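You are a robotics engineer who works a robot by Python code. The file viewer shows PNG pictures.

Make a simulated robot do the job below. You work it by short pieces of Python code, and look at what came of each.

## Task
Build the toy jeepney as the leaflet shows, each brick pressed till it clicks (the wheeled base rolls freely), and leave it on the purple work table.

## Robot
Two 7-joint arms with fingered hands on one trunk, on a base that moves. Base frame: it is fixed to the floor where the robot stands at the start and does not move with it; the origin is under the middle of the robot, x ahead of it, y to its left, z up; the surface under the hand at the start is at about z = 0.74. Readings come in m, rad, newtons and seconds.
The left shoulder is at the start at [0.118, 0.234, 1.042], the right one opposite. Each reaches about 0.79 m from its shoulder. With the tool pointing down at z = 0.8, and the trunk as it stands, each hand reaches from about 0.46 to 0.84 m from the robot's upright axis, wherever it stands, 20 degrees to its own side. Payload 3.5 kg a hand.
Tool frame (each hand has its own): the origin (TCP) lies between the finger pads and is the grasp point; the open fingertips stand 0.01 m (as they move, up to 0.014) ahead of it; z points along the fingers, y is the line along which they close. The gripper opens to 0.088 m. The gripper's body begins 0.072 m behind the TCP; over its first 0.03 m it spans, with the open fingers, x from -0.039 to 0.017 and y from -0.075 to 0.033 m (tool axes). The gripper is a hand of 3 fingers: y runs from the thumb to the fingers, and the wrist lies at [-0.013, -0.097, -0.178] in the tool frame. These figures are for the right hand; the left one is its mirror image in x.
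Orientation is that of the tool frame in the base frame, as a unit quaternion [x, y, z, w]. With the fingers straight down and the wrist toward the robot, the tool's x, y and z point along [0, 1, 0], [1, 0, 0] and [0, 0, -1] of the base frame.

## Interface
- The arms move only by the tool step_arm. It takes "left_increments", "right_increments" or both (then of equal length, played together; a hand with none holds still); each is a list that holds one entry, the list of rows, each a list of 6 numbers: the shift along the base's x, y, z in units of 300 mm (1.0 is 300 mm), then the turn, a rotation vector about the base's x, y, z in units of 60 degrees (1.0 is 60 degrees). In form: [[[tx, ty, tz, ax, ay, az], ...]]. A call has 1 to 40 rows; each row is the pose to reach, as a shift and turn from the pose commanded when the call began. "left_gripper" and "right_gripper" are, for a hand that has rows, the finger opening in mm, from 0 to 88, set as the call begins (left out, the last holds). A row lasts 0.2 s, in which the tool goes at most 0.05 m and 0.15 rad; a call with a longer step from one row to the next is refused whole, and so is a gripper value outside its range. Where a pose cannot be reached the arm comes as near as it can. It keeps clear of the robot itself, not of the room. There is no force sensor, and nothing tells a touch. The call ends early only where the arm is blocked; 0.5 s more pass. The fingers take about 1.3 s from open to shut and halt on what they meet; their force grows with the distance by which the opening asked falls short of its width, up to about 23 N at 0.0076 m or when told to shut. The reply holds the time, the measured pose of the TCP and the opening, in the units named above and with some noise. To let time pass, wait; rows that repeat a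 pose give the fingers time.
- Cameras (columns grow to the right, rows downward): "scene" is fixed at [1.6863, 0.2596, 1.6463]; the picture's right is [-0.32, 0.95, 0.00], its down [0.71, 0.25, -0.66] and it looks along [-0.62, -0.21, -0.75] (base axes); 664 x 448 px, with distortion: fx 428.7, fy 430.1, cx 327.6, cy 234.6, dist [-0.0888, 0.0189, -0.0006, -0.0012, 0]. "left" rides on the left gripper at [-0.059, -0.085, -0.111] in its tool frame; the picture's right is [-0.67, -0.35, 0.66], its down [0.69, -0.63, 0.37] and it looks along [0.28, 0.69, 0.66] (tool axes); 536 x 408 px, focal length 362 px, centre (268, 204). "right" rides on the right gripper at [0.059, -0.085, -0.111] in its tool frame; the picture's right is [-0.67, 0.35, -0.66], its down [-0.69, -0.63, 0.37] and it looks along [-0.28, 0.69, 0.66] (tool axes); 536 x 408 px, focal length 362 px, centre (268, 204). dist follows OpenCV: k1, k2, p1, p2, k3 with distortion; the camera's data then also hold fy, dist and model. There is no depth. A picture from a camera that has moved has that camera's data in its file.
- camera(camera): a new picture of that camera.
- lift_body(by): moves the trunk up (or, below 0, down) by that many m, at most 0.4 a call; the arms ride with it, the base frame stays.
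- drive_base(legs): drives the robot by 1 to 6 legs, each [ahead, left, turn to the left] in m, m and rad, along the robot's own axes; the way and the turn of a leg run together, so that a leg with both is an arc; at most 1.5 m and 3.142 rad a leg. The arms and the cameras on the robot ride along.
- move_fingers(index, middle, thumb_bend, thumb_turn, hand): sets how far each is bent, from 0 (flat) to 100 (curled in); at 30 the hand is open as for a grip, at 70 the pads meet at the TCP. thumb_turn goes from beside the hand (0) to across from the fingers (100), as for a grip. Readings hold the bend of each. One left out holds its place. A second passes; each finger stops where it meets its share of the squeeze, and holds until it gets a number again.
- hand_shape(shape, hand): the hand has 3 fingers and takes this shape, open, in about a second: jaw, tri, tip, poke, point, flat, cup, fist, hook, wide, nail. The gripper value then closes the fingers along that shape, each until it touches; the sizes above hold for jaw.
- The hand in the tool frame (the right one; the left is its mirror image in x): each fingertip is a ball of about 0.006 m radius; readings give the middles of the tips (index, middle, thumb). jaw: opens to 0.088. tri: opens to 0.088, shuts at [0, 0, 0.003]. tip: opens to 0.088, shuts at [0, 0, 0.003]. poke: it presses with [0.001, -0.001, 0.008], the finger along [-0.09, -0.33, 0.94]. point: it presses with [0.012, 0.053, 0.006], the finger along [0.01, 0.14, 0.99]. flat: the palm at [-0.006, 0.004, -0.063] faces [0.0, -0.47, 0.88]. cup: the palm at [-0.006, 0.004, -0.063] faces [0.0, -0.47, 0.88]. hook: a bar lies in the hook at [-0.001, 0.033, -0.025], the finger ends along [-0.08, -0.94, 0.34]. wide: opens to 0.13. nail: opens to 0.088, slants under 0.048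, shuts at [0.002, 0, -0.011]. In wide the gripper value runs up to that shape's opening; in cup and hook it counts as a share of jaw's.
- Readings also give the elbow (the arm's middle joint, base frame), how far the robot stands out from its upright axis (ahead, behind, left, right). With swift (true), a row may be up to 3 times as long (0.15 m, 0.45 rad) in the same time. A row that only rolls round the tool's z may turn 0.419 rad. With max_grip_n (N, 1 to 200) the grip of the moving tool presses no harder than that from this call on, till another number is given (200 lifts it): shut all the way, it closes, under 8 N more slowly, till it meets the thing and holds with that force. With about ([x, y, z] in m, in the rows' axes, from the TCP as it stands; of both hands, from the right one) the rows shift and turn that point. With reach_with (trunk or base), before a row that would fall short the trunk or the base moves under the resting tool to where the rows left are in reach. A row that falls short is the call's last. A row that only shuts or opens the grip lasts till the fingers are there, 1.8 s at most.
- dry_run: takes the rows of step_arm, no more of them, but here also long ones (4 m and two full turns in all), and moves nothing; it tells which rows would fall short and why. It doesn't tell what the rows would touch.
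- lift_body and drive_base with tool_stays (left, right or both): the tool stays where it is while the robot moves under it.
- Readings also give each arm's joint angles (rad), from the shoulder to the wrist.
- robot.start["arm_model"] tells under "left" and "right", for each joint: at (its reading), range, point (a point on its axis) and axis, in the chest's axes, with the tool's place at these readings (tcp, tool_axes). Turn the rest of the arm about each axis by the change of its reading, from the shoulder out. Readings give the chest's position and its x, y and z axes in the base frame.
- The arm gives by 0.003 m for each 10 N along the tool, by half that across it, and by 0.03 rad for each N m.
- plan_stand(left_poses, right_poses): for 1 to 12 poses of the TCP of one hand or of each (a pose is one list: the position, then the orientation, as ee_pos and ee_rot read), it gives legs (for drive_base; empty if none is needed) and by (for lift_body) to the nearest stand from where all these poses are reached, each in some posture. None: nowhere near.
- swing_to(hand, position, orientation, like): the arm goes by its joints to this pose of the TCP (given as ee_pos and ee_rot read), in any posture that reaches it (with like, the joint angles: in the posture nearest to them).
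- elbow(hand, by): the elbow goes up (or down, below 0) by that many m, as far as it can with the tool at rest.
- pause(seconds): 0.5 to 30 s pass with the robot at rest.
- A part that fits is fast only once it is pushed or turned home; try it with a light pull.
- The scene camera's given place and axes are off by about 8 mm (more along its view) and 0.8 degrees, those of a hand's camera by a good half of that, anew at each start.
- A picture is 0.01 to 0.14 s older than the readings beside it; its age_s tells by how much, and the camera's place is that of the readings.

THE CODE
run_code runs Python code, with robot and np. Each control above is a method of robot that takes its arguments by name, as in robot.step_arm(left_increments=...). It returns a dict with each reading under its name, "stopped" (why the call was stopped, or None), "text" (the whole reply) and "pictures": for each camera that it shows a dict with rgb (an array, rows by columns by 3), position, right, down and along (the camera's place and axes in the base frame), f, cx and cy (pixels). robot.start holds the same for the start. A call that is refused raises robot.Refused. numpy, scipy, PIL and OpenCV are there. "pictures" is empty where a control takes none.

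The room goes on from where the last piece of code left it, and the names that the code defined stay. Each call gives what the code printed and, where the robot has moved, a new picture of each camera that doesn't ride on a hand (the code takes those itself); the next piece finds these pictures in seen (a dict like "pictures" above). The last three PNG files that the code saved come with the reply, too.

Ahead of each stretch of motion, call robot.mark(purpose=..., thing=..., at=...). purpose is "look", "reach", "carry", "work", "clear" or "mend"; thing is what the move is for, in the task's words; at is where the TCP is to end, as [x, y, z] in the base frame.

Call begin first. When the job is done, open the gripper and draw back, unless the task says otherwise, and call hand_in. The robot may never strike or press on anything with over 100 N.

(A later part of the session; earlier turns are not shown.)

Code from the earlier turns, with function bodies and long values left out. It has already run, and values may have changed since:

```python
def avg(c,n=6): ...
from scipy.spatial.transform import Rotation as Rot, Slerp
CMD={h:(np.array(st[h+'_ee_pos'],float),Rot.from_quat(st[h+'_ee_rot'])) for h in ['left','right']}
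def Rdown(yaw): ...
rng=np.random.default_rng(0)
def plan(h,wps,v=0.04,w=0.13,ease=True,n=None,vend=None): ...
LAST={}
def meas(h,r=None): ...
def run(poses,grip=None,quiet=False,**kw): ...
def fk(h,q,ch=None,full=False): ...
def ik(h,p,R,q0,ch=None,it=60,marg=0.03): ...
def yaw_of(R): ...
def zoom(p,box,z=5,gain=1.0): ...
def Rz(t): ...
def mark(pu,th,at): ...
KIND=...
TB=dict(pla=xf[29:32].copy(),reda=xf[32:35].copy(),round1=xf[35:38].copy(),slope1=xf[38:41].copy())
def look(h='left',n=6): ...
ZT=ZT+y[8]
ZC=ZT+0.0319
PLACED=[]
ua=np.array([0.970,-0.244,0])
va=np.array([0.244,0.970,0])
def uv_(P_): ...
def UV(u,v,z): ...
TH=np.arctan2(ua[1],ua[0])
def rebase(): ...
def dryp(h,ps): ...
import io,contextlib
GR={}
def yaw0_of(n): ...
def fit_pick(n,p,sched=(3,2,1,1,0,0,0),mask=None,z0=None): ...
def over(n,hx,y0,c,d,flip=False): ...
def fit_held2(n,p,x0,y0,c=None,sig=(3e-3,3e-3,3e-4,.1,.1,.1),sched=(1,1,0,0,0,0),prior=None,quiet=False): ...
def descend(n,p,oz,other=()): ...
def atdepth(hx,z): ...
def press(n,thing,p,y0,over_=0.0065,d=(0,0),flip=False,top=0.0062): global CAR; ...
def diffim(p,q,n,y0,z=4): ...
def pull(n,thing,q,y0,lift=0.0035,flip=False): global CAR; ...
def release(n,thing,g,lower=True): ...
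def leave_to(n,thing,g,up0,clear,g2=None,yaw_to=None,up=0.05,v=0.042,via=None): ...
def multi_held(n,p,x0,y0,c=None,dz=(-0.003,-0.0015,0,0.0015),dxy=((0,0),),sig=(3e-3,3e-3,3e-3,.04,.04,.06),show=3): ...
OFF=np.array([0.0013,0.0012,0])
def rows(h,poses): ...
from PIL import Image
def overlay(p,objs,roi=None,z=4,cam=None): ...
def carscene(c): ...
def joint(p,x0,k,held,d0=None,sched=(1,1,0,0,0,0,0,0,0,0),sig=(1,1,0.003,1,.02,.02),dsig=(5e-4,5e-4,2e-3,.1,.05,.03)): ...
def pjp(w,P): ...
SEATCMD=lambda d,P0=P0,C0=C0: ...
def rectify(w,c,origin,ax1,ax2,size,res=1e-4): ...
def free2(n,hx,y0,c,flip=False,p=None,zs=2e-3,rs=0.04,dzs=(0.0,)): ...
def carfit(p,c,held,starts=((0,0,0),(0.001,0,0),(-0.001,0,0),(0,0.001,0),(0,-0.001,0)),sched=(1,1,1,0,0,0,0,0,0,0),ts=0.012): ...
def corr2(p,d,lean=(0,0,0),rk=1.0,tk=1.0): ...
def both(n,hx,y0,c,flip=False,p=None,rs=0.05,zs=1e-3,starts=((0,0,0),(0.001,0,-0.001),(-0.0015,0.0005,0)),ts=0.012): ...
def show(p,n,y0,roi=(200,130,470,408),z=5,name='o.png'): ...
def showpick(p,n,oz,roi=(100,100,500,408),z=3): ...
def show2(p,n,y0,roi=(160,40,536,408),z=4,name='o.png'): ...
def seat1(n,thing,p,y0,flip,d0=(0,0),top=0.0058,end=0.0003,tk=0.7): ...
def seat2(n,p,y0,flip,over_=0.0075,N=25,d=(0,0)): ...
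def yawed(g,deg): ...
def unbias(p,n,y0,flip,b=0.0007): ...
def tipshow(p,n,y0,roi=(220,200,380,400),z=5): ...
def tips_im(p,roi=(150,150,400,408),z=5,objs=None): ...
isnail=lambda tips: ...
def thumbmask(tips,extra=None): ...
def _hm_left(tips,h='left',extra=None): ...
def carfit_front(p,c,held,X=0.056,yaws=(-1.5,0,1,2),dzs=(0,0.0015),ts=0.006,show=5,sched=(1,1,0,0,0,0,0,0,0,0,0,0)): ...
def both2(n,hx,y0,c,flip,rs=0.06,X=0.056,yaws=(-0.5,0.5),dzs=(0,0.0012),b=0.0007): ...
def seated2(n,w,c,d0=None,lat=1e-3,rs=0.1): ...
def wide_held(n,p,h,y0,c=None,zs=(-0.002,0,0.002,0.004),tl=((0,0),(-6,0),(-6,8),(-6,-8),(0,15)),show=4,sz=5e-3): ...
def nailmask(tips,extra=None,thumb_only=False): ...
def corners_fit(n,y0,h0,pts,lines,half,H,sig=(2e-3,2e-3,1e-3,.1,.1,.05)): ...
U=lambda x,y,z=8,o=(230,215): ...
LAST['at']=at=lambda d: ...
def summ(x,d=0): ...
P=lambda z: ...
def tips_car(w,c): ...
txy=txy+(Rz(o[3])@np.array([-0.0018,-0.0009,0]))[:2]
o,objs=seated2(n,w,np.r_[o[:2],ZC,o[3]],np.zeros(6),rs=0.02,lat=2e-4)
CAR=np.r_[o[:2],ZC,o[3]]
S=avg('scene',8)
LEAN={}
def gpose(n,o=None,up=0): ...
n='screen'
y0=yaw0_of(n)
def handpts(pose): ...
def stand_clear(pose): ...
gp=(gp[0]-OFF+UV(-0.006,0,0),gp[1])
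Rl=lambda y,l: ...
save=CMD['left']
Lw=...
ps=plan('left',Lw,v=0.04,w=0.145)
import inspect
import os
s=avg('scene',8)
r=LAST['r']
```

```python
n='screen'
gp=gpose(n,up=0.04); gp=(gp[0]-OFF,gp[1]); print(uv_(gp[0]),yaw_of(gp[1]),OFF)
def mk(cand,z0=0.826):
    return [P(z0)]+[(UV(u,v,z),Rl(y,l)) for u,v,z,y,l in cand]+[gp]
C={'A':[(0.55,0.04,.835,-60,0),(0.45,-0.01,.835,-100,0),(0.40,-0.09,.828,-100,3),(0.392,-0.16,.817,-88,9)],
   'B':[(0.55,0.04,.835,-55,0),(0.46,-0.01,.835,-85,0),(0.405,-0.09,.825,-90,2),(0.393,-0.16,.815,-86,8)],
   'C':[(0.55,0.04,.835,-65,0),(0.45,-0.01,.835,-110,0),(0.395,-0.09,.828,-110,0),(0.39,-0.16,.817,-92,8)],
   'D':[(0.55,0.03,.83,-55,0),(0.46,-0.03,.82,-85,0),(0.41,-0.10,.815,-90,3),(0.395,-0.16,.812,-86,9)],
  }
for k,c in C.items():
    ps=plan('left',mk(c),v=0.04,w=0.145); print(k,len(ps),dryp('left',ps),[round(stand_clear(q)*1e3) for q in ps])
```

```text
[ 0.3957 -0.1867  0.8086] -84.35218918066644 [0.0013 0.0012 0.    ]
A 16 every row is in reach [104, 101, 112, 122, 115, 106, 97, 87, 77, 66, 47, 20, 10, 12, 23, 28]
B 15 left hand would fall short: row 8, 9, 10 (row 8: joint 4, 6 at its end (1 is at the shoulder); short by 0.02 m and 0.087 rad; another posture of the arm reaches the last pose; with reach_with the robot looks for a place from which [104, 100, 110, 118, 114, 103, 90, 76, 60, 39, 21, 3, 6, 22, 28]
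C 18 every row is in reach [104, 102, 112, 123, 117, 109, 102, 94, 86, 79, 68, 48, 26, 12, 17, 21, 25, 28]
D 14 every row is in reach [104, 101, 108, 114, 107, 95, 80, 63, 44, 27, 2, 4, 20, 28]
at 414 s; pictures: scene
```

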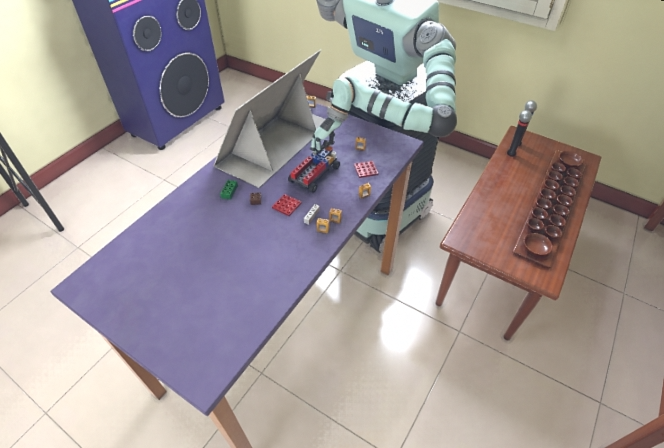

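```python
C={'E':[(0.55,0.04,.835,-65,0),(0.45,-0.005,.835,-103,0),(0.392,-0.085,.826,-104,4),(0.388,-0.155,.816,-90,9)],
   'F':[(0.55,0.04,.835,-65,0),(0.45,-0.005,.832,-105,0),(0.39,-0.09,.822,-106,5),(0.388,-0.155,.814,-92,10)],
   'G':[(0.55,0.04,.835,-60,0),(0.45,-0.01,.828,-98,0),(0.392,-0.09,.818,-98,5),(0.389,-0.155,.812,-88,10)],
  }
for k,c in C.items():
    ps=plan('left',mk(c),v=0.04,w=0.145); print(k,len(ps),dryp('left',ps)[:150],[round(stand_clear(q)*1e3) for q in ps])
    print([tuple(uv_(q[0])) for q in ps[:8]])
print({k:uv_(np.r_[TB[k][:2],0])[:2] for k in ['w1','w2','w3','w4','pla','plb','white','brown','green','screen']}, uv_(CAR[:3]))
```

```text
E 17 every row is in reach [104, 101, 112, 122, 118, 110, 102, 94, 86, 77, 66, 43, 26, 22, 18, 23, 28]
[(np.float64(0.6579), np.float64(0.0538), np.float64(0.8095)), (np.float64(0.6547), np.float64(0.0536), np.float64(0.8284)), (np.float64(0.6374), np.float64(0.0522), np.float64(0.8316)), (np.float64(0.6103), np.float64(0.0495), np.float64(0.8336)), (np.float64(0.58), np.float64(0.0456), np.float64(0.8346)), (np.float64(0.5529), np.float64(0.0407), np.float64(0.835)), (np.float64(0.5311), np.float64(0.0344), np.float64(0.835)), (np.float64(0.5104), np.float64(0.0265), np.float64(0.835))]
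F 17 every row is in reach [104, 102, 112, 123, 117, 109, 101, 94, 86, 78, 66, 42, 26, 24, 20, 24, 28]
[(np.float64(0.6579), np.float64(0.0538), np.float64(0.8101)), (np.float64(0.6542), np.float64(0.0536), np.float64(0.8286)), (np.float64(0.6355), np.float64(0.052), np.float64(0.8317)), (np.float64(0.6069), np.float64(0.0491), np.float64(0.8337)), (np.float64(0.5758), np.float64(0.045), np.float64(0.8347)), (np.float64(0.5493), np.float64(0.0398), np.float64(0.835)), (np.float64(0.528), np.float64(0.0334), np.float64(0.8348)), (np.float64(0.508), np.float64(0.0255), np.float64(0.8344))]
G 16 every row is in reach [104, 101, 111, 122, 115, 106, 97, 88, 78, 68, 50, 28, 20, 15, 22, 28]
[(np.float64(0.6579), np.float64(0.0538), np.float64(0.8098)), (np.float64(0.6534), np.float64(0.0535), np.float64(0.8288)), (np.float64(0.63), np.float64(0.0514), np.float64(0.8321)), (np.float64(0.5961), np.float64(0.0477), np.float64(0.8341)), (np.float64(0.5623), np.float64(0.0426), np.float64(0.8349)), (np.float64(0.537), np.float64(0.0363), np.float64(0.8349)), (np.float64(0.5153), np.float64(0.028), np.float64(0.8339)), (np.float64(0.4948), np.float64(0.0177), np.float64(0.8324))]
{'w1': array([0.5195, 0.1119]), 'w2': array([0.7106, 0.2376]), 'w3': array([0.847 , 0.2197]), 'w4': array([0.8981, 0.2107]), 'pla': array([0.6074, 0.1839]), 'plb': array([0.8753, 0.0654]), 'white': array([0.8724, 0.1539]), 'brown': array([ 0.9093, -0.0244]), 'green': array([ 0.9223, -0.1191]), 'screen': array([ 0.3976, -0.1848])} [0.7182 0.0576 0.7715]
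at 414 s; pictures: scene
```

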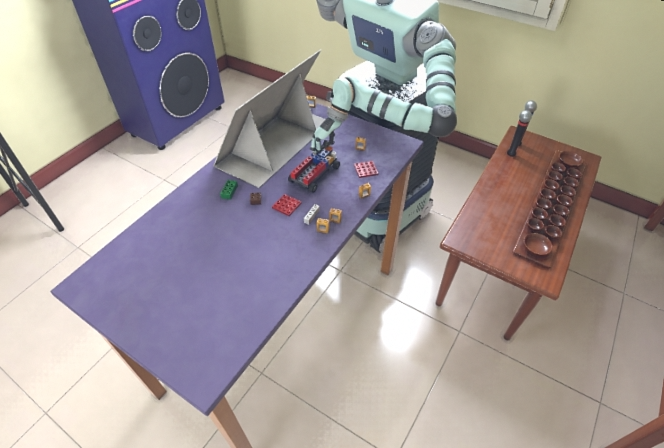

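```python
mark('clear','orange tile',P(0.826)[0])
r=run({'left':[P(0.80),P(0.812),P(0.826)]},quiet=True)
r=robot.hand_shape(shape='jaw',hand='left'); LAST['r']=r; print(r['left_grip_width'],r['stopped'])
ps=plan('left',mk(C['F'])[1:],v=0.04,w=0.145); t=dryp('left',ps); print(len(ps),t,[round(stand_clear(q)*1e3) for q in ps])
if 'every' in t:
    mark('reach','windscreen',gpose(n)[0]); r=run({'left':ps},{'left':80}); LAST['thing']='windscreen'
    print(r['left_joint angles'])
    p=look('left',10); o,oz,v=fit_pick(n,p,z0=ZT+p['off'][2]); showpick(p,n,oz,roi=(0,0,536,408),z=2)
```

```text
0.077 None
16 every row is in reach [101, 112, 123, 118, 110, 102, 94, 86, 78, 67, 43, 27, 24, 20, 24, 28]
left at [ 0.3857 -0.1453  0.8261] err mm [ 47.6 132.2  17.5] deg [  0.61   7.58 -22.06] w 0.0791 rows 16 t 419.3
STOPPED stopped in row 13 (left hand): the arm was blocked; the commanded pose is now the measured one
clock: 419.3
left_ee_pos: [0.3857, -0.1453, 0.8261]
left_ee_rot: [0.99, -0.143, 0.021, 0.004]
left_grip_width: 0.0791
left_shape: jaw
left_bend: [34.0, 33.0, 34.0, 97.0]
left_fingertips: [[-0.0053, 0.0456, 0.0039], [0.0087, 0.0468, 0.0031], [-0.0006, -0.0466, 0.0016]]
left_joint angles: [0.85, 0.391, -0.66, 2.501, 1.651, -2.218, 0.948]
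left_elbow: [0.5038, 0.1345, 0.8044]
right_ee_pos: [0.23, -0.5928, 1.0932]
right_ee_rot: [0.931, 0.365, -0.001, 0.001]
right_grip_width: 0.0398
right_shape: jaw
right_bend: [52.0, 52.0, 50.0, 100.0]
right_fingertips: [[0.0057, 0.0261, 0.003], [-0.0106, 0.0266, 0.0028], [0.0008, -0.0266, 0.0015]]
right_joint angles: [1.342, 2.503, -0.775, 2.042, -1.546, 1.37, -3.011]
right_elbow: [-0.0997, -0.4147, 1.2072]
left joints allow a turn about the tool's z of: [4.887, 0.0]
trunk travel left (down, up): [-0.129, 0.326]
robot x, y, heading: [0.1042, -0.0015, -0.475]
stands out: [0.433, 0.253, 0.377, 0.533]
chest position: [0.1554, -0.0272, 1.0429]
chest axes: [[0.854, -0.4398, -0.278], [0.4582, 0.8889, 0.0012], [0.2465, -0.1284, 0.9606]]
stopped in row 13 (left hand): the arm was blocked; the commanded pose is now the measured one
[0.85, 0.391, -0.66, 2.501, 1.651, -2.218, 0.948]
true [ 0.3879 -0.1463  0.8253] yaw -106.20 off mm [ 49.75 131.15  16.68] deg [  0.61   7.64 -21.82]
screen moved mm [1.5 0.2] yaw 93.0 rms 35.9 | free z 16.69 +- 0.55 rms 35.8
at 419 s; pictures: scene, o.png
```

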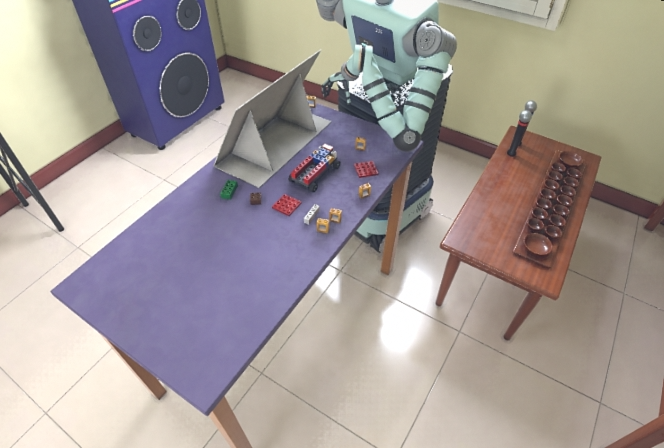

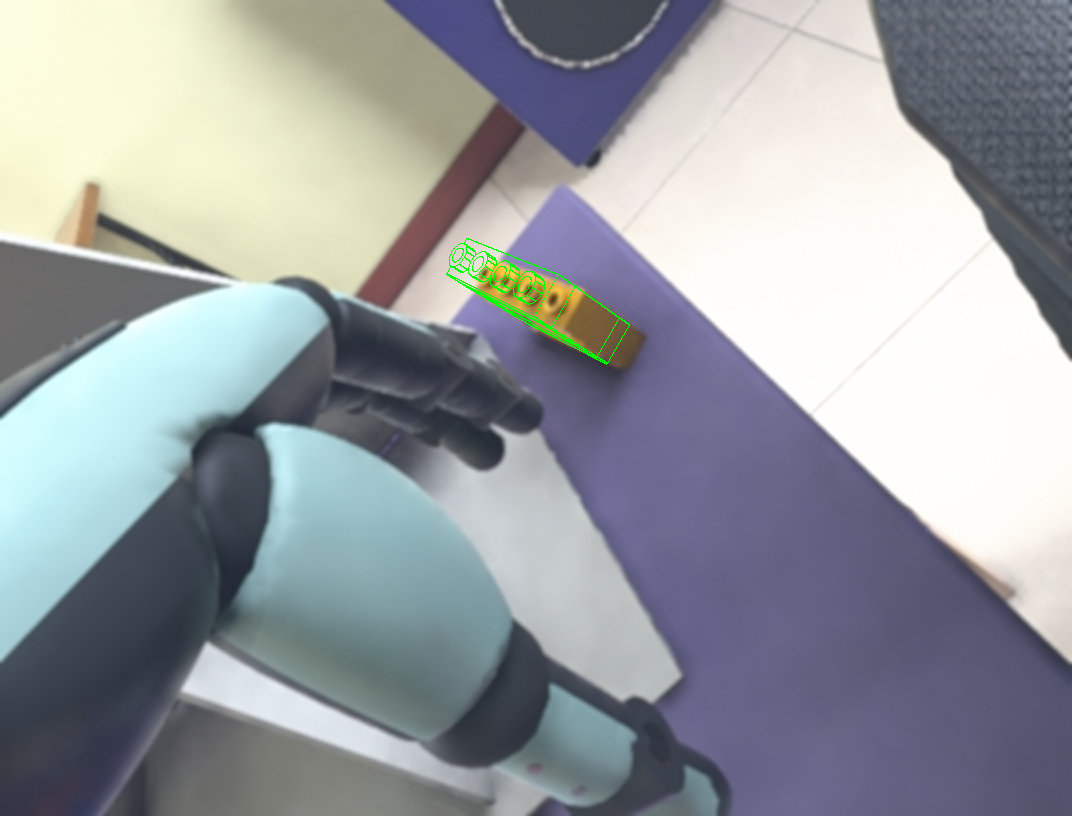

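```python
CMD['left']=meas('left',LAST['r'])
s2=avg('scene',8)
a=s['rgb'][60:260,200:460].astype(np.uint8); b=s2['rgb'][60:260,200:460].astype(np.uint8)
Image.fromarray(np.hstack([a,b])).resize((1560,600),Image.LANCZOS).save('s.png')
am=robot.start['arm_model']['left']; print(am)
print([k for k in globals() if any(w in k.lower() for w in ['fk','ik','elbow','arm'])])
```

```text
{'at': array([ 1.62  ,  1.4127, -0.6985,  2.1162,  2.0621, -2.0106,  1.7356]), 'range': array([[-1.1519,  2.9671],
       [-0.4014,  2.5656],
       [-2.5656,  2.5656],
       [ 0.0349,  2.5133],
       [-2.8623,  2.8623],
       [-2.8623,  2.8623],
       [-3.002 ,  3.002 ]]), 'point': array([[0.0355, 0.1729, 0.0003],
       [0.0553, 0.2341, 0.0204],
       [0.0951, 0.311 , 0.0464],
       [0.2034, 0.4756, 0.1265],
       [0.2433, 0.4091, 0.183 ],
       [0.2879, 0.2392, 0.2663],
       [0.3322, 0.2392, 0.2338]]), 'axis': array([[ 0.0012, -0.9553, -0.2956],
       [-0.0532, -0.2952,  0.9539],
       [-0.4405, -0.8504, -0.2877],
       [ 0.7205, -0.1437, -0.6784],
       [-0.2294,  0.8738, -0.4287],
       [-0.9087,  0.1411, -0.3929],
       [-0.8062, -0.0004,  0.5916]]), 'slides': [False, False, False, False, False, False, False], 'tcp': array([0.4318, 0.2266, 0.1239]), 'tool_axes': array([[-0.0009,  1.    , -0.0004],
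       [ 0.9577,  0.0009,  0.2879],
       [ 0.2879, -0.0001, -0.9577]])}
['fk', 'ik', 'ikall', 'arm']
at 419 s; pictures: s.png
```

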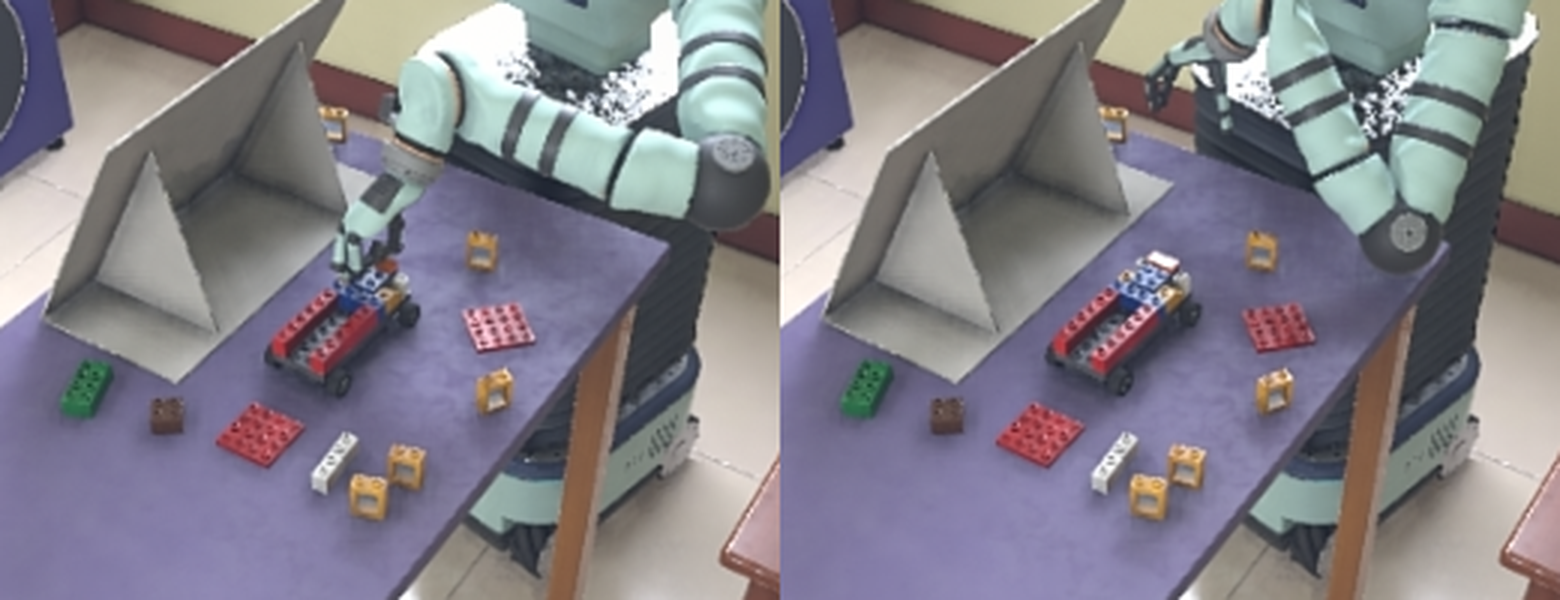

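```python
r=LAST['r']; print([k for k in r.keys()])
def chest(r): return (np.array(r['chest position']),np.array(r['chest axes']).T)
ch=chest(r); q=np.array(r['left_joint angles']); p_,R_,pts,axs=fk('left',q,ch,True); print(p_,pts.round(3))
def fam(pose,ch,q0,N=60):
    out=[]
    for i in range(N):
        qq,e=ik('left',pose[0],pose[1],q0+rng.normal(0,0.35,7),ch)
        if e<1e-3 and np.abs(qq-q0).max()<1.8: out.append(np.r_[fk('left',qq,ch,True)[2][3],qq])
    out=np.array(out)
    if len(out)==0: print('none'); return
    out=out[np.argsort(out[:,2])]
    for o_ in out[np.linspace(0,len(out)-1,4).astype(int)]: print('   elbow uvz',uv_(o_[:3]),'q',o_[3:].round(2))
for dz in (0,0.08,0.15):
    c_=(ch[0]+[0,0,dz],ch[1])
    for nm,pose in (('now',CMD['left']),('mid',(UV(0.39,-0.11,0.82),Rl(-95,6))),('grip',gpose('screen'))):
        print(dz,nm); fam(pose,c_,q)
```

```text
['stopped', 'text', 'clock', 'left_ee_pos', 'left_ee_rot', 'left_grip_width', 'left_shape', 'left_bend', 'left_fingertips', 'left_joint angles', 'left_elbow', 'right_ee_pos', 'right_ee_rot', 'right_grip_width', 'right_shape', 'right_bend', 'right_fingertips', 'right_joint angles', 'right_elbow', "left joints allow a turn about the tool's z of", 'trunk travel left (down, up)', 'robot x, y, heading', 'stands out', 'chest position', 'chest axes', 'stopped in row 13 (left hand)', 'pictures']
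[ 0.3835 -0.1443  0.8287] [[ 0.265  0.111  1.034]
 [ 0.309  0.162  1.036]
 [ 0.366  0.161  0.965]
 [ 0.503  0.133  0.805]
 [ 0.486  0.059  0.863]
 [ 0.415 -0.052  1.007]
 [ 0.408 -0.085  0.963]]
0 now
   elbow uvz [0.3708 0.1891 0.7572] q [ 0.64  0.06 -0.5   2.48  1.92 -2.83  1.09]
   elbow uvz [0.4163 0.2254 0.7765] q [ 0.74  0.24 -0.57  2.48  1.73 -2.46  0.96]
   elbow uvz [0.419  0.2274 0.778 ] q [ 0.75  0.25 -0.58  2.48  1.73 -2.44  0.95]
   elbow uvz [0.4192 0.2275 0.7781] q [ 0.75  0.25 -0.58  2.48  1.73 -2.44  0.95]
0 mid
   elbow uvz [0.3318 0.1369 0.7573] q [ 0.6  -0.14 -0.75  2.37  1.32 -2.7   1.03]
   elbow uvz [0.3978 0.1634 0.775 ] q [ 0.78  0.04 -0.82  2.37  1.37 -2.53  1.16]
   elbow uvz [0.4821 0.1907 0.8328] q [ 1.06  0.28 -0.96  2.39  1.36 -2.2   1.29]
   elbow uvz [0.5471 0.2004 0.9328] q [ 1.4   0.48 -1.2   2.4   1.29 -1.81  1.43]
0 grip
   elbow uvz [0.2859 0.1099 0.7595] q [ 0.5  -0.28 -0.89  2.03  0.55 -2.15  0.66]
   elbow uvz [0.3839 0.1306 0.7788] q [ 0.81 -0.06 -1.    2.05  0.84 -2.19  1.07]
   elbow uvz [0.434  0.1356 0.8069] q [ 0.98  0.04 -1.09  2.05  0.96 -2.14  1.25]
   elbow uvz [0.5242 0.1245 0.9222] q [ 1.46  0.22 -1.37  2.06  1.11 -1.84  1.61]
0.08 now
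   elbow uvz [0.2772 0.2112 0.8125] q [ 0.32  0.01 -0.52  2.38  1.31 -2.35  0.33]
   elbow uvz [0.3416 0.2609 0.8246] q [ 0.47  0.25 -0.63  2.39  1.31 -2.11  0.45]
   elbow uvz [0.3681 0.2776 0.8359] q [ 0.53  0.34 -0.69  2.39  1.3  -2.01  0.49]
   elbow uvz [0.4632 0.3171 0.9076] q [ 0.84  0.64 -0.96  2.4   1.22 -1.61  0.66]
0.08 mid
   elbow uvz [0.2721 0.1843 0.8154] q [ 0.34 -0.06 -0.8   2.27  0.81 -2.12  0.44]
   elbow uvz [0.3414 0.2118 0.8242] q [ 0.54  0.11 -0.89  2.28  0.91 -2.06  0.68]
   elbow uvz [0.3857 0.2241 0.8402] q [ 0.67  0.22 -0.96  2.29  0.95 -2.    0.82]
   elbow uvz [0.5142 0.2276 0.9484] q [ 1.17  0.47 -1.32  2.3   0.98 -1.67  1.24]
0.08 grip
   elbow uvz [0.3027 0.1567 0.8249] q [ 0.49 -0.1  -0.98  1.91  0.43 -1.79  0.63]
   elbow uvz [0.3617 0.1658 0.8383] q [ 0.68  0.01 -1.09  1.92  0.56 -1.82  0.87]
   elbow uvz [0.4185 0.1664 0.8661] q [ 0.88  0.11 -1.21  1.93  0.68 -1.8   1.1 ]
   elbow uvz [0.5038 0.1401 0.9568] q [ 1.3   0.2  -1.5   1.93  0.84 -1.65  1.5 ]
0.15 now
   elbow uvz [0.2475 0.2452 0.8805] q [ 0.19  0.08 -0.55  2.24  1.05 -1.94 -0.03]
   elbow uvz [0.2146 0.2126 0.8834] q [ 0.11 -0.06 -0.49  2.23  1.02 -2.03 -0.14]
   elbow uvz [0.3379 0.3061 0.9012] q [ 0.42  0.4  -0.76  2.25  1.06 -1.68  0.21]
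   elbow uvz [0.4556 0.3339 0.9779] q [ 0.81  0.69 -1.15  2.26  0.97 -1.3   0.53]
0.15 mid
   elbow uvz [0.258  0.2224 0.8807] q [ 0.26  0.04 -0.83  2.14  0.62 -1.74  0.24]
   elbow uvz [0.3188 0.2453 0.8878] q [ 0.43  0.19 -0.94  2.14  0.68 -1.7   0.46]
   elbow uvz [0.3708 0.2563 0.9045] q [ 0.59  0.3  -1.05  2.15  0.72 -1.65  0.65]
   elbow uvz [0.4926 0.244  0.991 ] q [ 1.06  0.47 -1.43  2.16  0.73 -1.45  1.12]
0.15 grip
   elbow uvz [0.2698 0.1706 0.888 ] q [ 0.37 -0.1  -0.96  1.75  0.23 -1.47  0.44]
   elbow uvz [0.3337 0.1825 0.8958] q [ 0.57  0.03 -1.1   1.75  0.35 -1.51  0.71]
   elbow uvz [0.3945 0.1819 0.9191] q [ 0.78  0.12 -1.26  1.76  0.46 -1.52  0.97]
   elbow uvz [0.4762 0.1529 0.9873] q [ 1.15  0.18 -1.57  1.76  0.62 -1.47  1.39]
at 419 s; pictures: none, as the robot has not moved
```

```python
mark('mend','windscreen',CMD['left'][0])
r=robot.lift_body(by=0.11,tool_stays='left'); LAST['r']=r; print(r['text'])
```

```text
clock: 421.6
left_ee_pos: [0.3869, -0.1462, 0.8253]
left_ee_rot: [0.99, -0.141, 0.02, 0.004]
left_grip_width: 0.0791
left_shape: jaw
left_bend: [34.0, 33.0, 34.0, 97.0]
left_fingertips: [[-0.0053, 0.0456, 0.0039], [0.0087, 0.0468, 0.0031], [-0.0006, -0.0466, 0.0016]]
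left_joint angles: [0.356, 0.295, -0.661, 2.176, 1.213, -1.815, 0.204]
left_elbow: [0.3723, 0.2026, 0.878]
right_ee_pos: [0.2289, -0.5911, 1.204]
right_ee_rot: [0.931, 0.365, -0.004, 0.002]
right_grip_width: 0.0398
right_shape: jaw
right_bend: [52.0, 52.0, 50.0, 100.0]
right_fingertips: [[0.0057, 0.0261, 0.003], [-0.0106, 0.0266, 0.0028], [0.0008, -0.0266, 0.0015]]
right_joint angles: [0.848, 2.4, -0.562, 1.958, -1.496, 1.211, -2.915]
right_elbow: [-0.1055, -0.4069, 1.3578]
trunk travel left (down, up): [-0.239, 0.216]
robot x, y, heading: [0.1042, -0.0015, -0.475]
stands out: [0.432, 0.253, 0.372, 0.532]
chest position: [0.1122, -0.0057, 1.1624]
chest axes: [[0.882, -0.4544, -0.1253], [0.4581, 0.8889, 0.0012], [0.1108, -0.0584, 0.9921]]
at 422 s; pictures: scene
```

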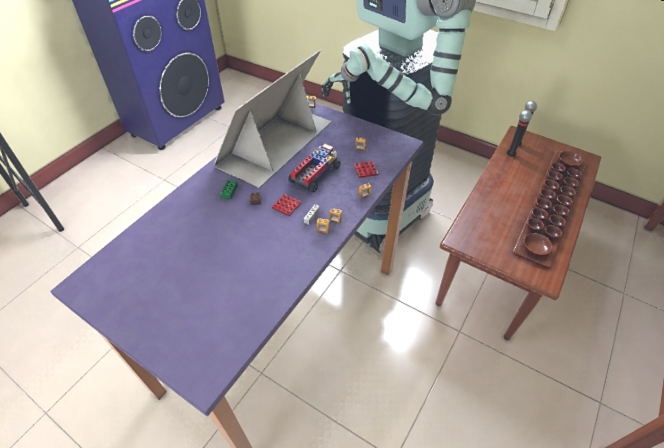

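```python
rebase()
p=look('left',10)
res=[]
for dx,dy in [(0,0),(0,0.01),(0,0.02),(-0.005,0.015),(0.005,0.015),(0,-0.01)]:
    T0=TB[n].copy(); TB[n]=T0+[dx,dy,0]
    with contextlib.redirect_stdout(io.StringIO()): o,oz,v=fit_pick(n,p,z0=ZT,sched=(4,3,3,2,2,1,1,0,0))
    TB[n]=T0; res.append((v.rms,o,oz,v)); print(o.round(4),np.degrees(o[2]).round(1),oz.round(4),round(v.rms,1))
res.sort(key=lambda t:t[0]); _,o,oz,v=res[0]
showpick(p,n,o,roi=(180,80,380,240),z=6)
```

```text
left [ 0.4122 -0.0483  0.8247] -106.2
right [ 0.3656 -0.5193  1.2034] -47.2
true [ 0.3879 -0.1474  0.8247] yaw -106.16 off mm [ 0.  0. -0.] deg [ 0. -0. -0.]
[ 0.3422 -0.2809  1.6558  0.7396] 94.9 [ 0.342  -0.2833  1.6575  0.7379] 15.2
[ 0.3421 -0.2771  1.6466  0.7396] 94.3 [ 0.3422 -0.2808  1.6561  0.7397] 16.2
[ 0.3412 -0.2569  1.5973  0.7396] 91.5 [ 0.3414 -0.2565  1.5841  0.7397] 29.7
[ 0.3366 -0.2621  1.6527  0.7396] 94.7 [ 0.3365 -0.2635  1.6178  0.7382] 31.8
[ 0.3422 -0.2662  1.6042  0.7396] 91.9 [ 0.3416 -0.2692  1.6057  0.7369] 29.6
[ 0.3421 -0.281   1.6559  0.7396] 94.9 [ 0.342  -0.2834  1.6577  0.7378] 15.2
at 422 s; pictures: o.png
```

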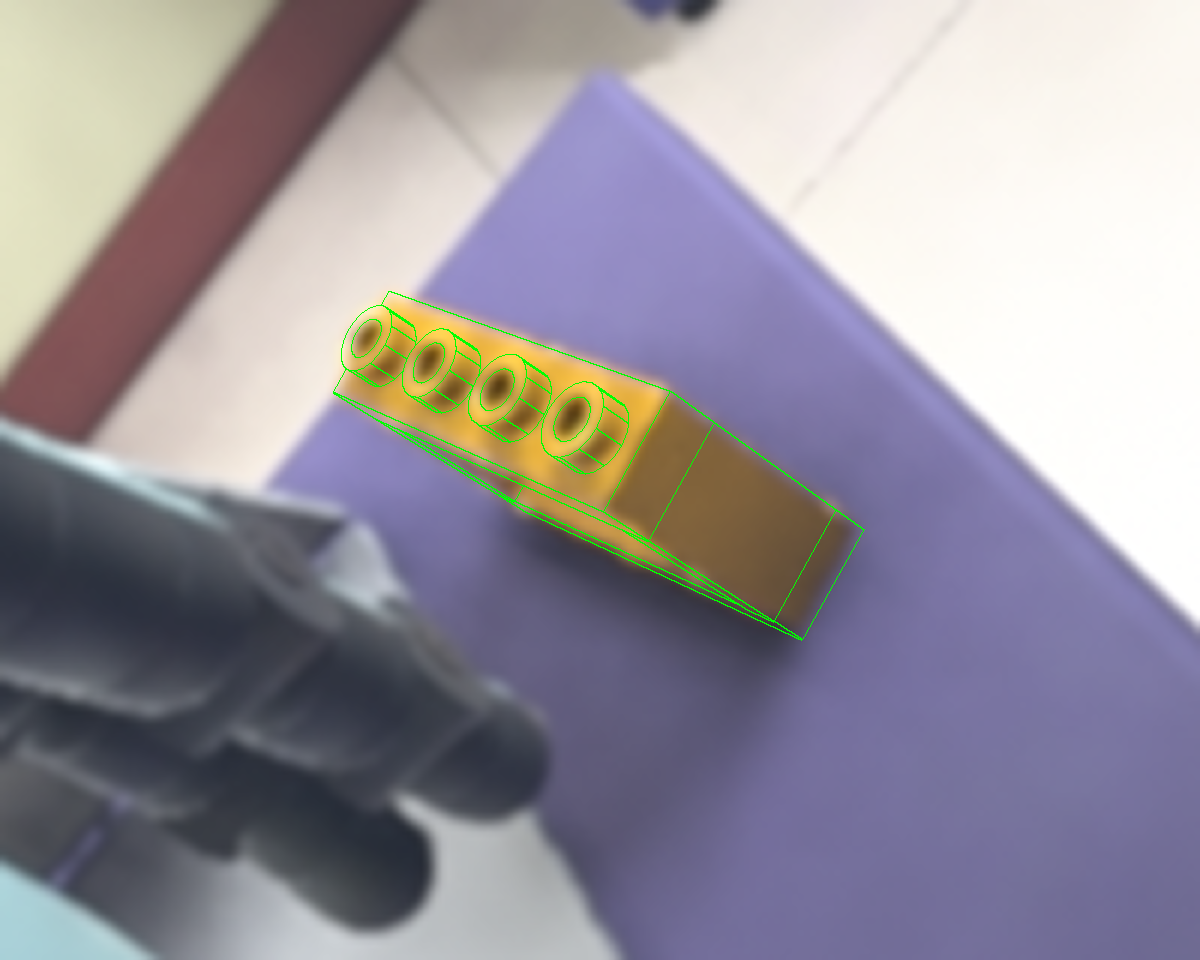

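```python
TB[n]=np.array([0.3421,-0.282,1.656])
gp=gpose(n,up=0.035)
ps=plan('left',[(UV(0.392,-0.105,0.821),Rl(-99,6)),(UV(0.389,-0.16,0.812),Rl(-89,10)),gp],v=0.036,w=0.13); t=dryp('left',ps); print(len(ps),t,[round(stand_clear(q)*1e3) for q in ps])
if 'every' in t:
    mark('reach','windscreen',gpose(n)[0]); r=run({'left':ps})
    print(r['left_joint angles'],r['left_elbow'])
    p=look('left',10); o,oz,v=fit_pick(n,p,z0=ZT); showpick(p,n,oz,roi=(0,0,536,408),z=2)
```

```text
6 every row is in reach [29, 17, 18, 17, 25, 24]
left at [ 0.3393 -0.278   0.8038] err mm [-1.8  4.1  0.2] deg [-0.06 -0.23 -0.17] w 0.0791 rows 6 t 423.3
[0.546, -0.03, -1.007, 1.801, 0.559, -1.684, 0.691] [0.3567, 0.0873, 0.8899]
true [ 0.3415 -0.2786  0.803 ] yaw -85.01 off mm [ 0.36  3.49 -0.63] deg [-0.08 -0.23  0.1 ]
screen moved mm [-0.3  1.9] yaw 95.5 rms 18.5 | free z -0.96 +- 0.22 rms 18.3
at 423 s; pictures: scene, o.png
```

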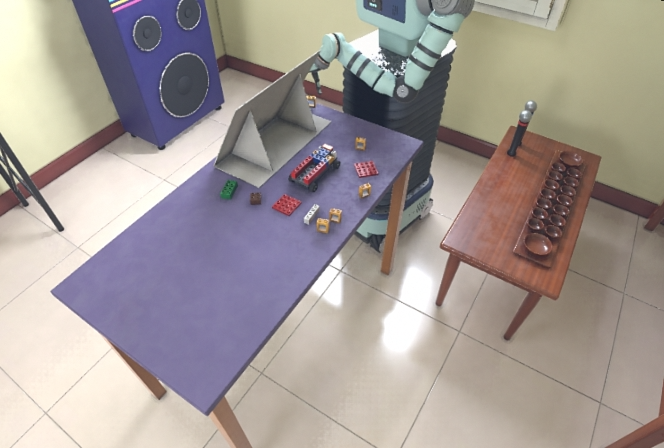

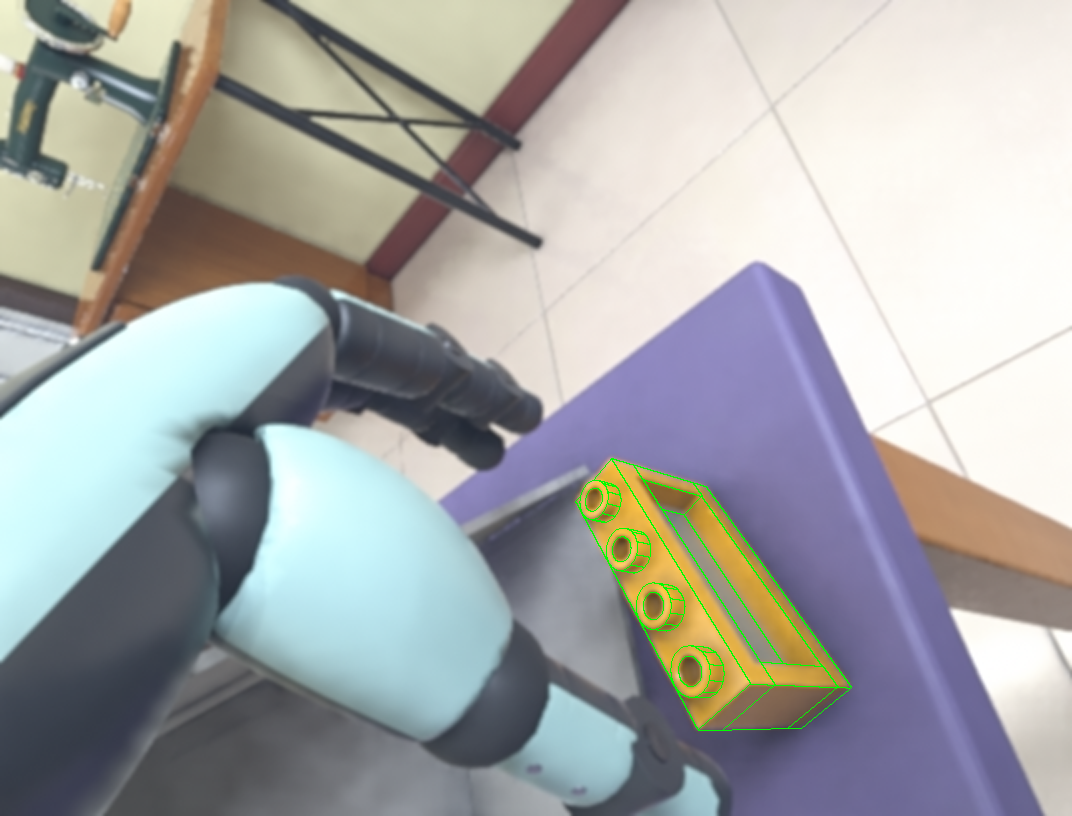

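```python
p,hx,oz,v=descend(n,p,oz); print(LAST['r']['left_elbow']); showpick(p,n,oz,roi=(130,120,500,408),z=3)
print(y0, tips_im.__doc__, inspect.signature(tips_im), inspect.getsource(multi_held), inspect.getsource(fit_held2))
```

```text
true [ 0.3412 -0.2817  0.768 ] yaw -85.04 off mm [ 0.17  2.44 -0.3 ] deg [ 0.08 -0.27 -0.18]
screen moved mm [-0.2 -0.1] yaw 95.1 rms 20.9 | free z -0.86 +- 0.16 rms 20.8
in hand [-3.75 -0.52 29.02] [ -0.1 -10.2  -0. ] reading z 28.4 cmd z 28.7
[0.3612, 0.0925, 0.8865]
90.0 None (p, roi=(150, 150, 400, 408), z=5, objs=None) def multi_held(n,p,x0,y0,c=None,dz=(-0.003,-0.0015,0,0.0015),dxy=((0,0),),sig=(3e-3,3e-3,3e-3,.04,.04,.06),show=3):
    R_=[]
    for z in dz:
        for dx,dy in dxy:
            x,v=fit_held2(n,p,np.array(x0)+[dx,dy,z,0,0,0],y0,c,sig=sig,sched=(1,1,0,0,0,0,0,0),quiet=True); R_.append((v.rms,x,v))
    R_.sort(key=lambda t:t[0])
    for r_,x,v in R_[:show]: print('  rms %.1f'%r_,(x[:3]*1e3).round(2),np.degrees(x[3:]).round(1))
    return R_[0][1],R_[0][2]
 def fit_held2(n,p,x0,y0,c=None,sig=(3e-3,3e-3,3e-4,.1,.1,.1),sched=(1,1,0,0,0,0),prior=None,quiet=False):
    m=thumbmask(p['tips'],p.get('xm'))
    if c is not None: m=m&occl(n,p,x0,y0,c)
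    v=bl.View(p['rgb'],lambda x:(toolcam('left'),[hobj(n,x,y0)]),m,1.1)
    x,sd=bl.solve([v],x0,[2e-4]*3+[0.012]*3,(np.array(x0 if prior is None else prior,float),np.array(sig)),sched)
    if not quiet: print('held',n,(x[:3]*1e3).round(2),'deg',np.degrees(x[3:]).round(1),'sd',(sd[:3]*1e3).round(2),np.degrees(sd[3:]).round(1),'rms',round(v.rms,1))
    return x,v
at 424 s; pictures: scene, o.png
```

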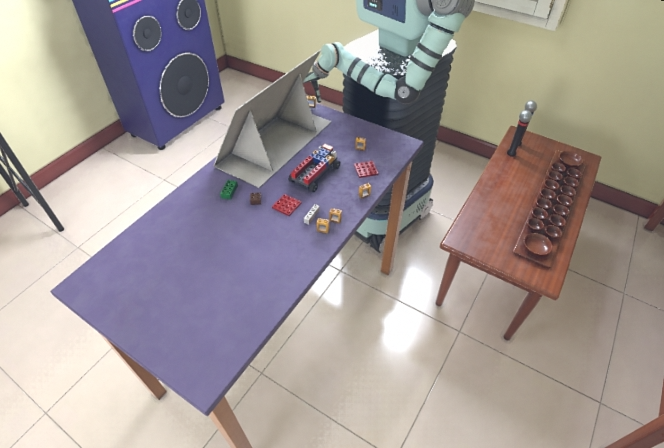

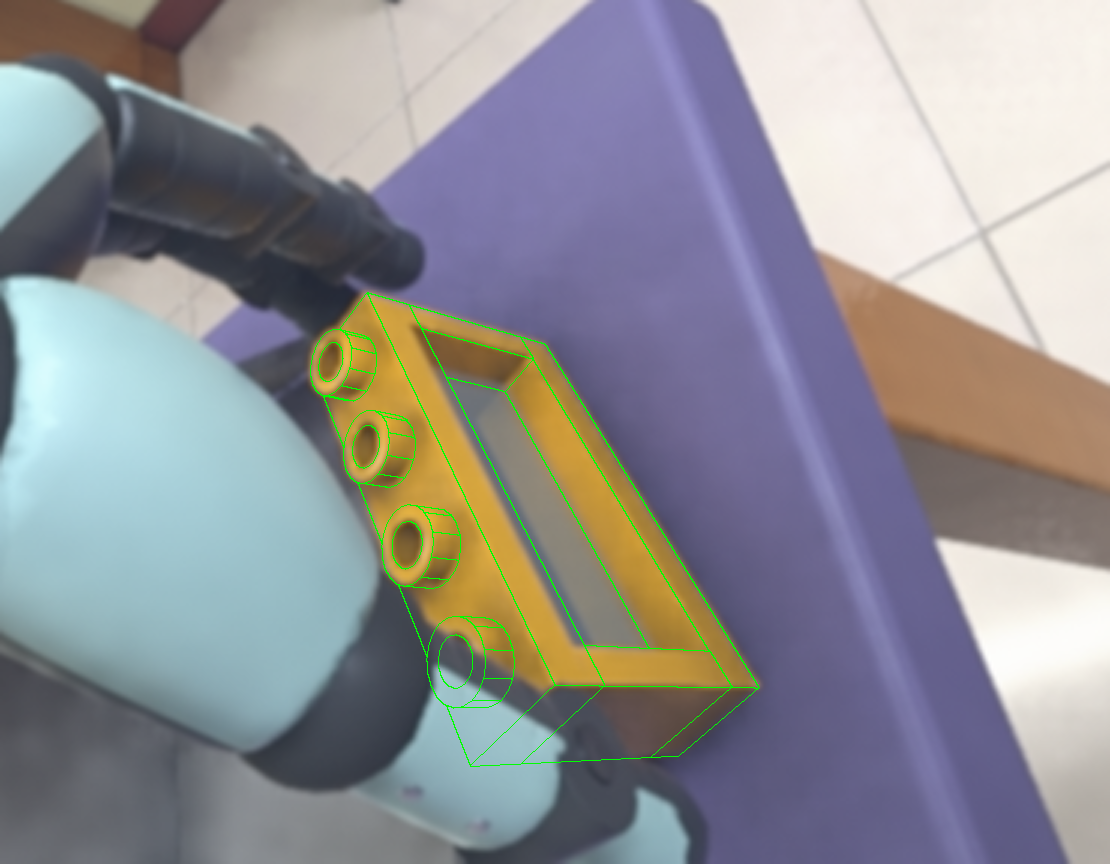

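```python
c0=CMD['left']; sh=p['R'].apply([-0.0007,0,0]); sh[2]=0
mark('reach','windscreen',c0[0]+sh)
r=run({'left':[(c0[0]+sh,c0[1])]*5},{'left':0},max_grip_n=20)
print(r['left_fingertips'],r['left_bend'])
p=look('left',12); h1,v=multi_held(n,p,hx+[0.0007,0,0,0,0,0],y0,dz=(-0.001,0,0.001))
tips_im(p,roi=(130,120,500,408),z=3,objs=None)
```

```text
left at [ 0.338  -0.2819  0.7688] err mm [-2.4  2.3  0.5] deg [ 0.07 -0.33  0.28] w 0.0568 rows 5 t 426.1
[[-0.006, 0.035, 0.0034], [0.0088, 0.036, 0.0028], [-0.0003, -0.0354, 0.003]] [44.0, 43.0, 46.0, 99.0]
true [ 0.3406 -0.2824  0.7688] yaw -84.49 off mm [0.25 1.74 0.46] deg [ 0.1  -0.18  0.37]
  rms 18.8 [-2.61  2.24 30.71] [ -0.3 -12.1   1.1]
  rms 19.0 [-2.68  1.96 30.43] [ -0.2 -11.7   1. ]
  rms 19.3 [-2.72  2.17 30.56] [ -0.2 -12.8   1.1]
at 426 s; pictures: scene, o.png
```

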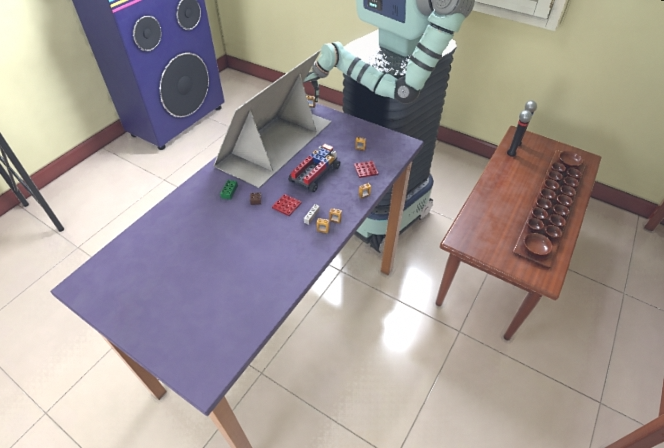

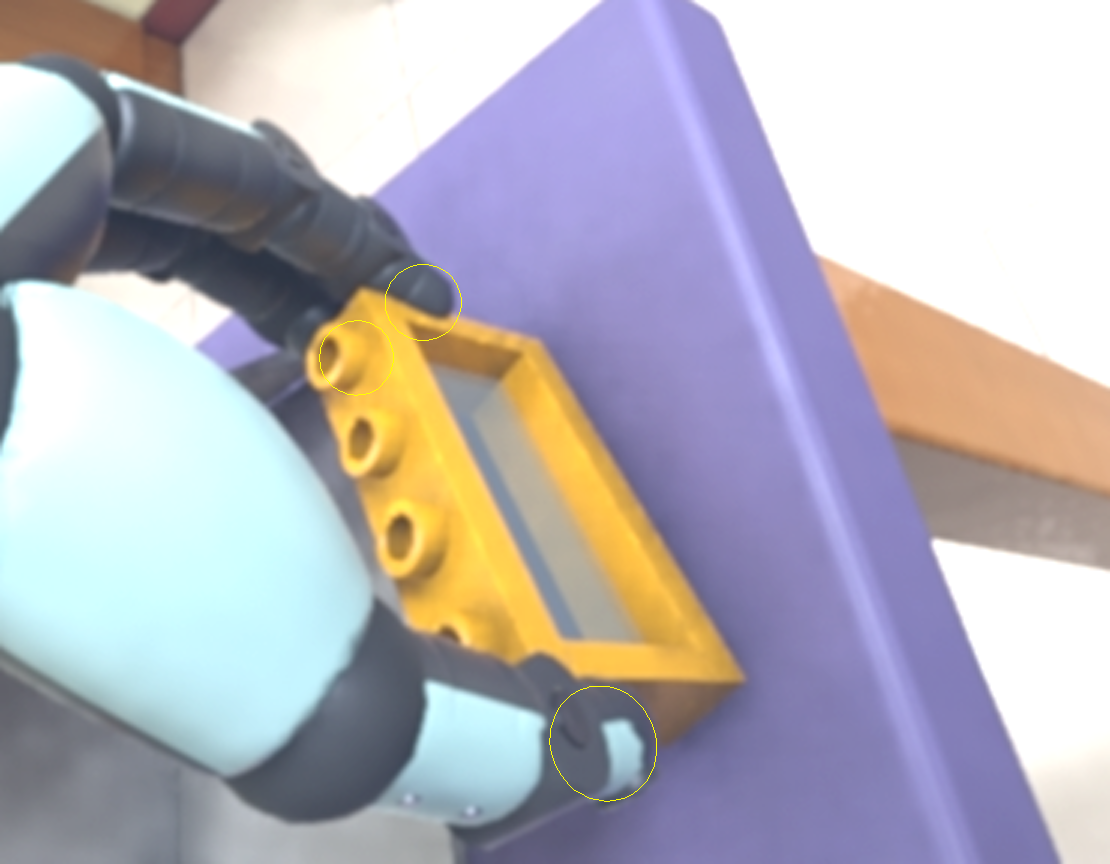

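```python
flip=True; thing='windscreen'
h1=np.r_[-0.00265,0.0019,0.0302,np.radians([-0.2,-11.9,1.0])]
OFFc=np.array([0.0012,0.0018,0.0])
g=over(n,h1,y0,CAR,(-0.004,0,0.0105),flip); g=(g[0]-OFFc,g[1]); print(uv_(g[0]),yaw_of(g[1]))
c0=CMD['left']
Lw=[(c0[0]+UV(-0.002,0,0.025),None),(UV(0.389,-0.155,0.812),Rl(-89,10.5)),(UV(0.393,-0.095,0.824),Rl(-98,10.5)),(UV(0.45,-0.005,0.838),Rl(-104,11)),(UV(0.56,0.04,0.848),g[1]),(np.r_[g[0][:2],0.848]+UV(-0.012,0,0),g[1]),(g[0]+[0,0,0.008],g[1]),g]
ps=plan('left',Lw,v=0.038,w=0.13); t=dryp('left',ps); print(len(ps),t,[round(stand_clear(q)*1e3) for q in ps])
print([tuple(map(float,uv_(q[0]))) for q in ps])
```

```text
[0.6938 0.0578 0.8313] -104.12699522336408
15 every row is in reach [23, 19, 19, 25, 31, 48, 67, 79, 90, 99, 106, 110, 114, 118, 124]
[(0.3978, -0.1928, 0.7869), (0.3918, -0.1676, 0.8083), (0.3878, -0.1319, 0.8176), (0.3931, -0.0956, 0.8239), (0.4054, -0.0609, 0.8294), (0.4244, -0.0292, 0.8339), (0.4515, -0.0042, 0.8382), (0.4845, 0.0126, 0.8425), (0.5188, 0.0269, 0.8461), (0.5542, 0.0384, 0.848), (0.5906, 0.0465, 0.848), (0.6275, 0.0522, 0.848), (0.6646, 0.0563, 0.848), (0.6913, 0.0578, 0.8436), (0.6938, 0.0578, 0.8313)]
at 426 s; pictures: scene
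```

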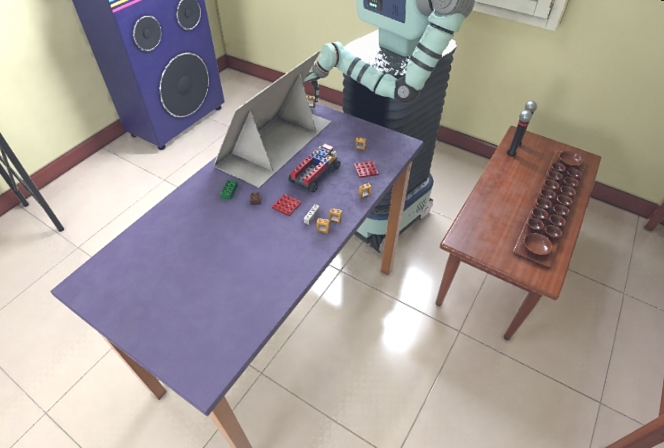

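```python
mark('carry',thing,g[0]); r=run({'left':ps}); print(r['left_elbow'],r['left_joint angles'])
p=both(n,h1,y0,CAR,flip); q=unbias(p,n,y0,flip); show2(p,n,y0,roi=(130,0,536,408),z=3)
```

```text
left at [ 0.6856 -0.1119  0.833 ] err mm [-1.2  1.3  1.7] deg [-0.17 -0.21  0.15] w 0.0566 rows 15 t 429.6
[0.5182, 0.2255, 0.9949] [0.803, 0.695, -0.569, 1.433, 1.628, -1.299, -0.546]
true [ 0.6859 -0.1126  0.8322] yaw -103.74 off mm [-0.88  0.57  0.88] deg [-0.17 -0.09  0.39]
  car [ 706.35 -119.54  770.58] [164.98   0.34   0.  ] rms 39.8
  car [ 709.5  -119.65  772.33] [165.67  -0.21   1.89] rms 43.8
  car [ 709.9  -120.05  771.85] [165.21  -0.27   1.15] rms 45.5
held screen [-3.36  1.86 30.76] deg [ -0.1 -12.8  -0.4] sd [0.08 0.18 0.19] [0.2 0.2 0.1] rms 23.6
off seat (car axes) mm [-5.64  0.63 11.63] deg [-0.1 -0.8  1.7]
unbiased off seat (car axes) mm [-5.23  0.25 12.26] deg [-0.1 -0.8  1.7]
at 430 s; pictures: scene, o.png
```

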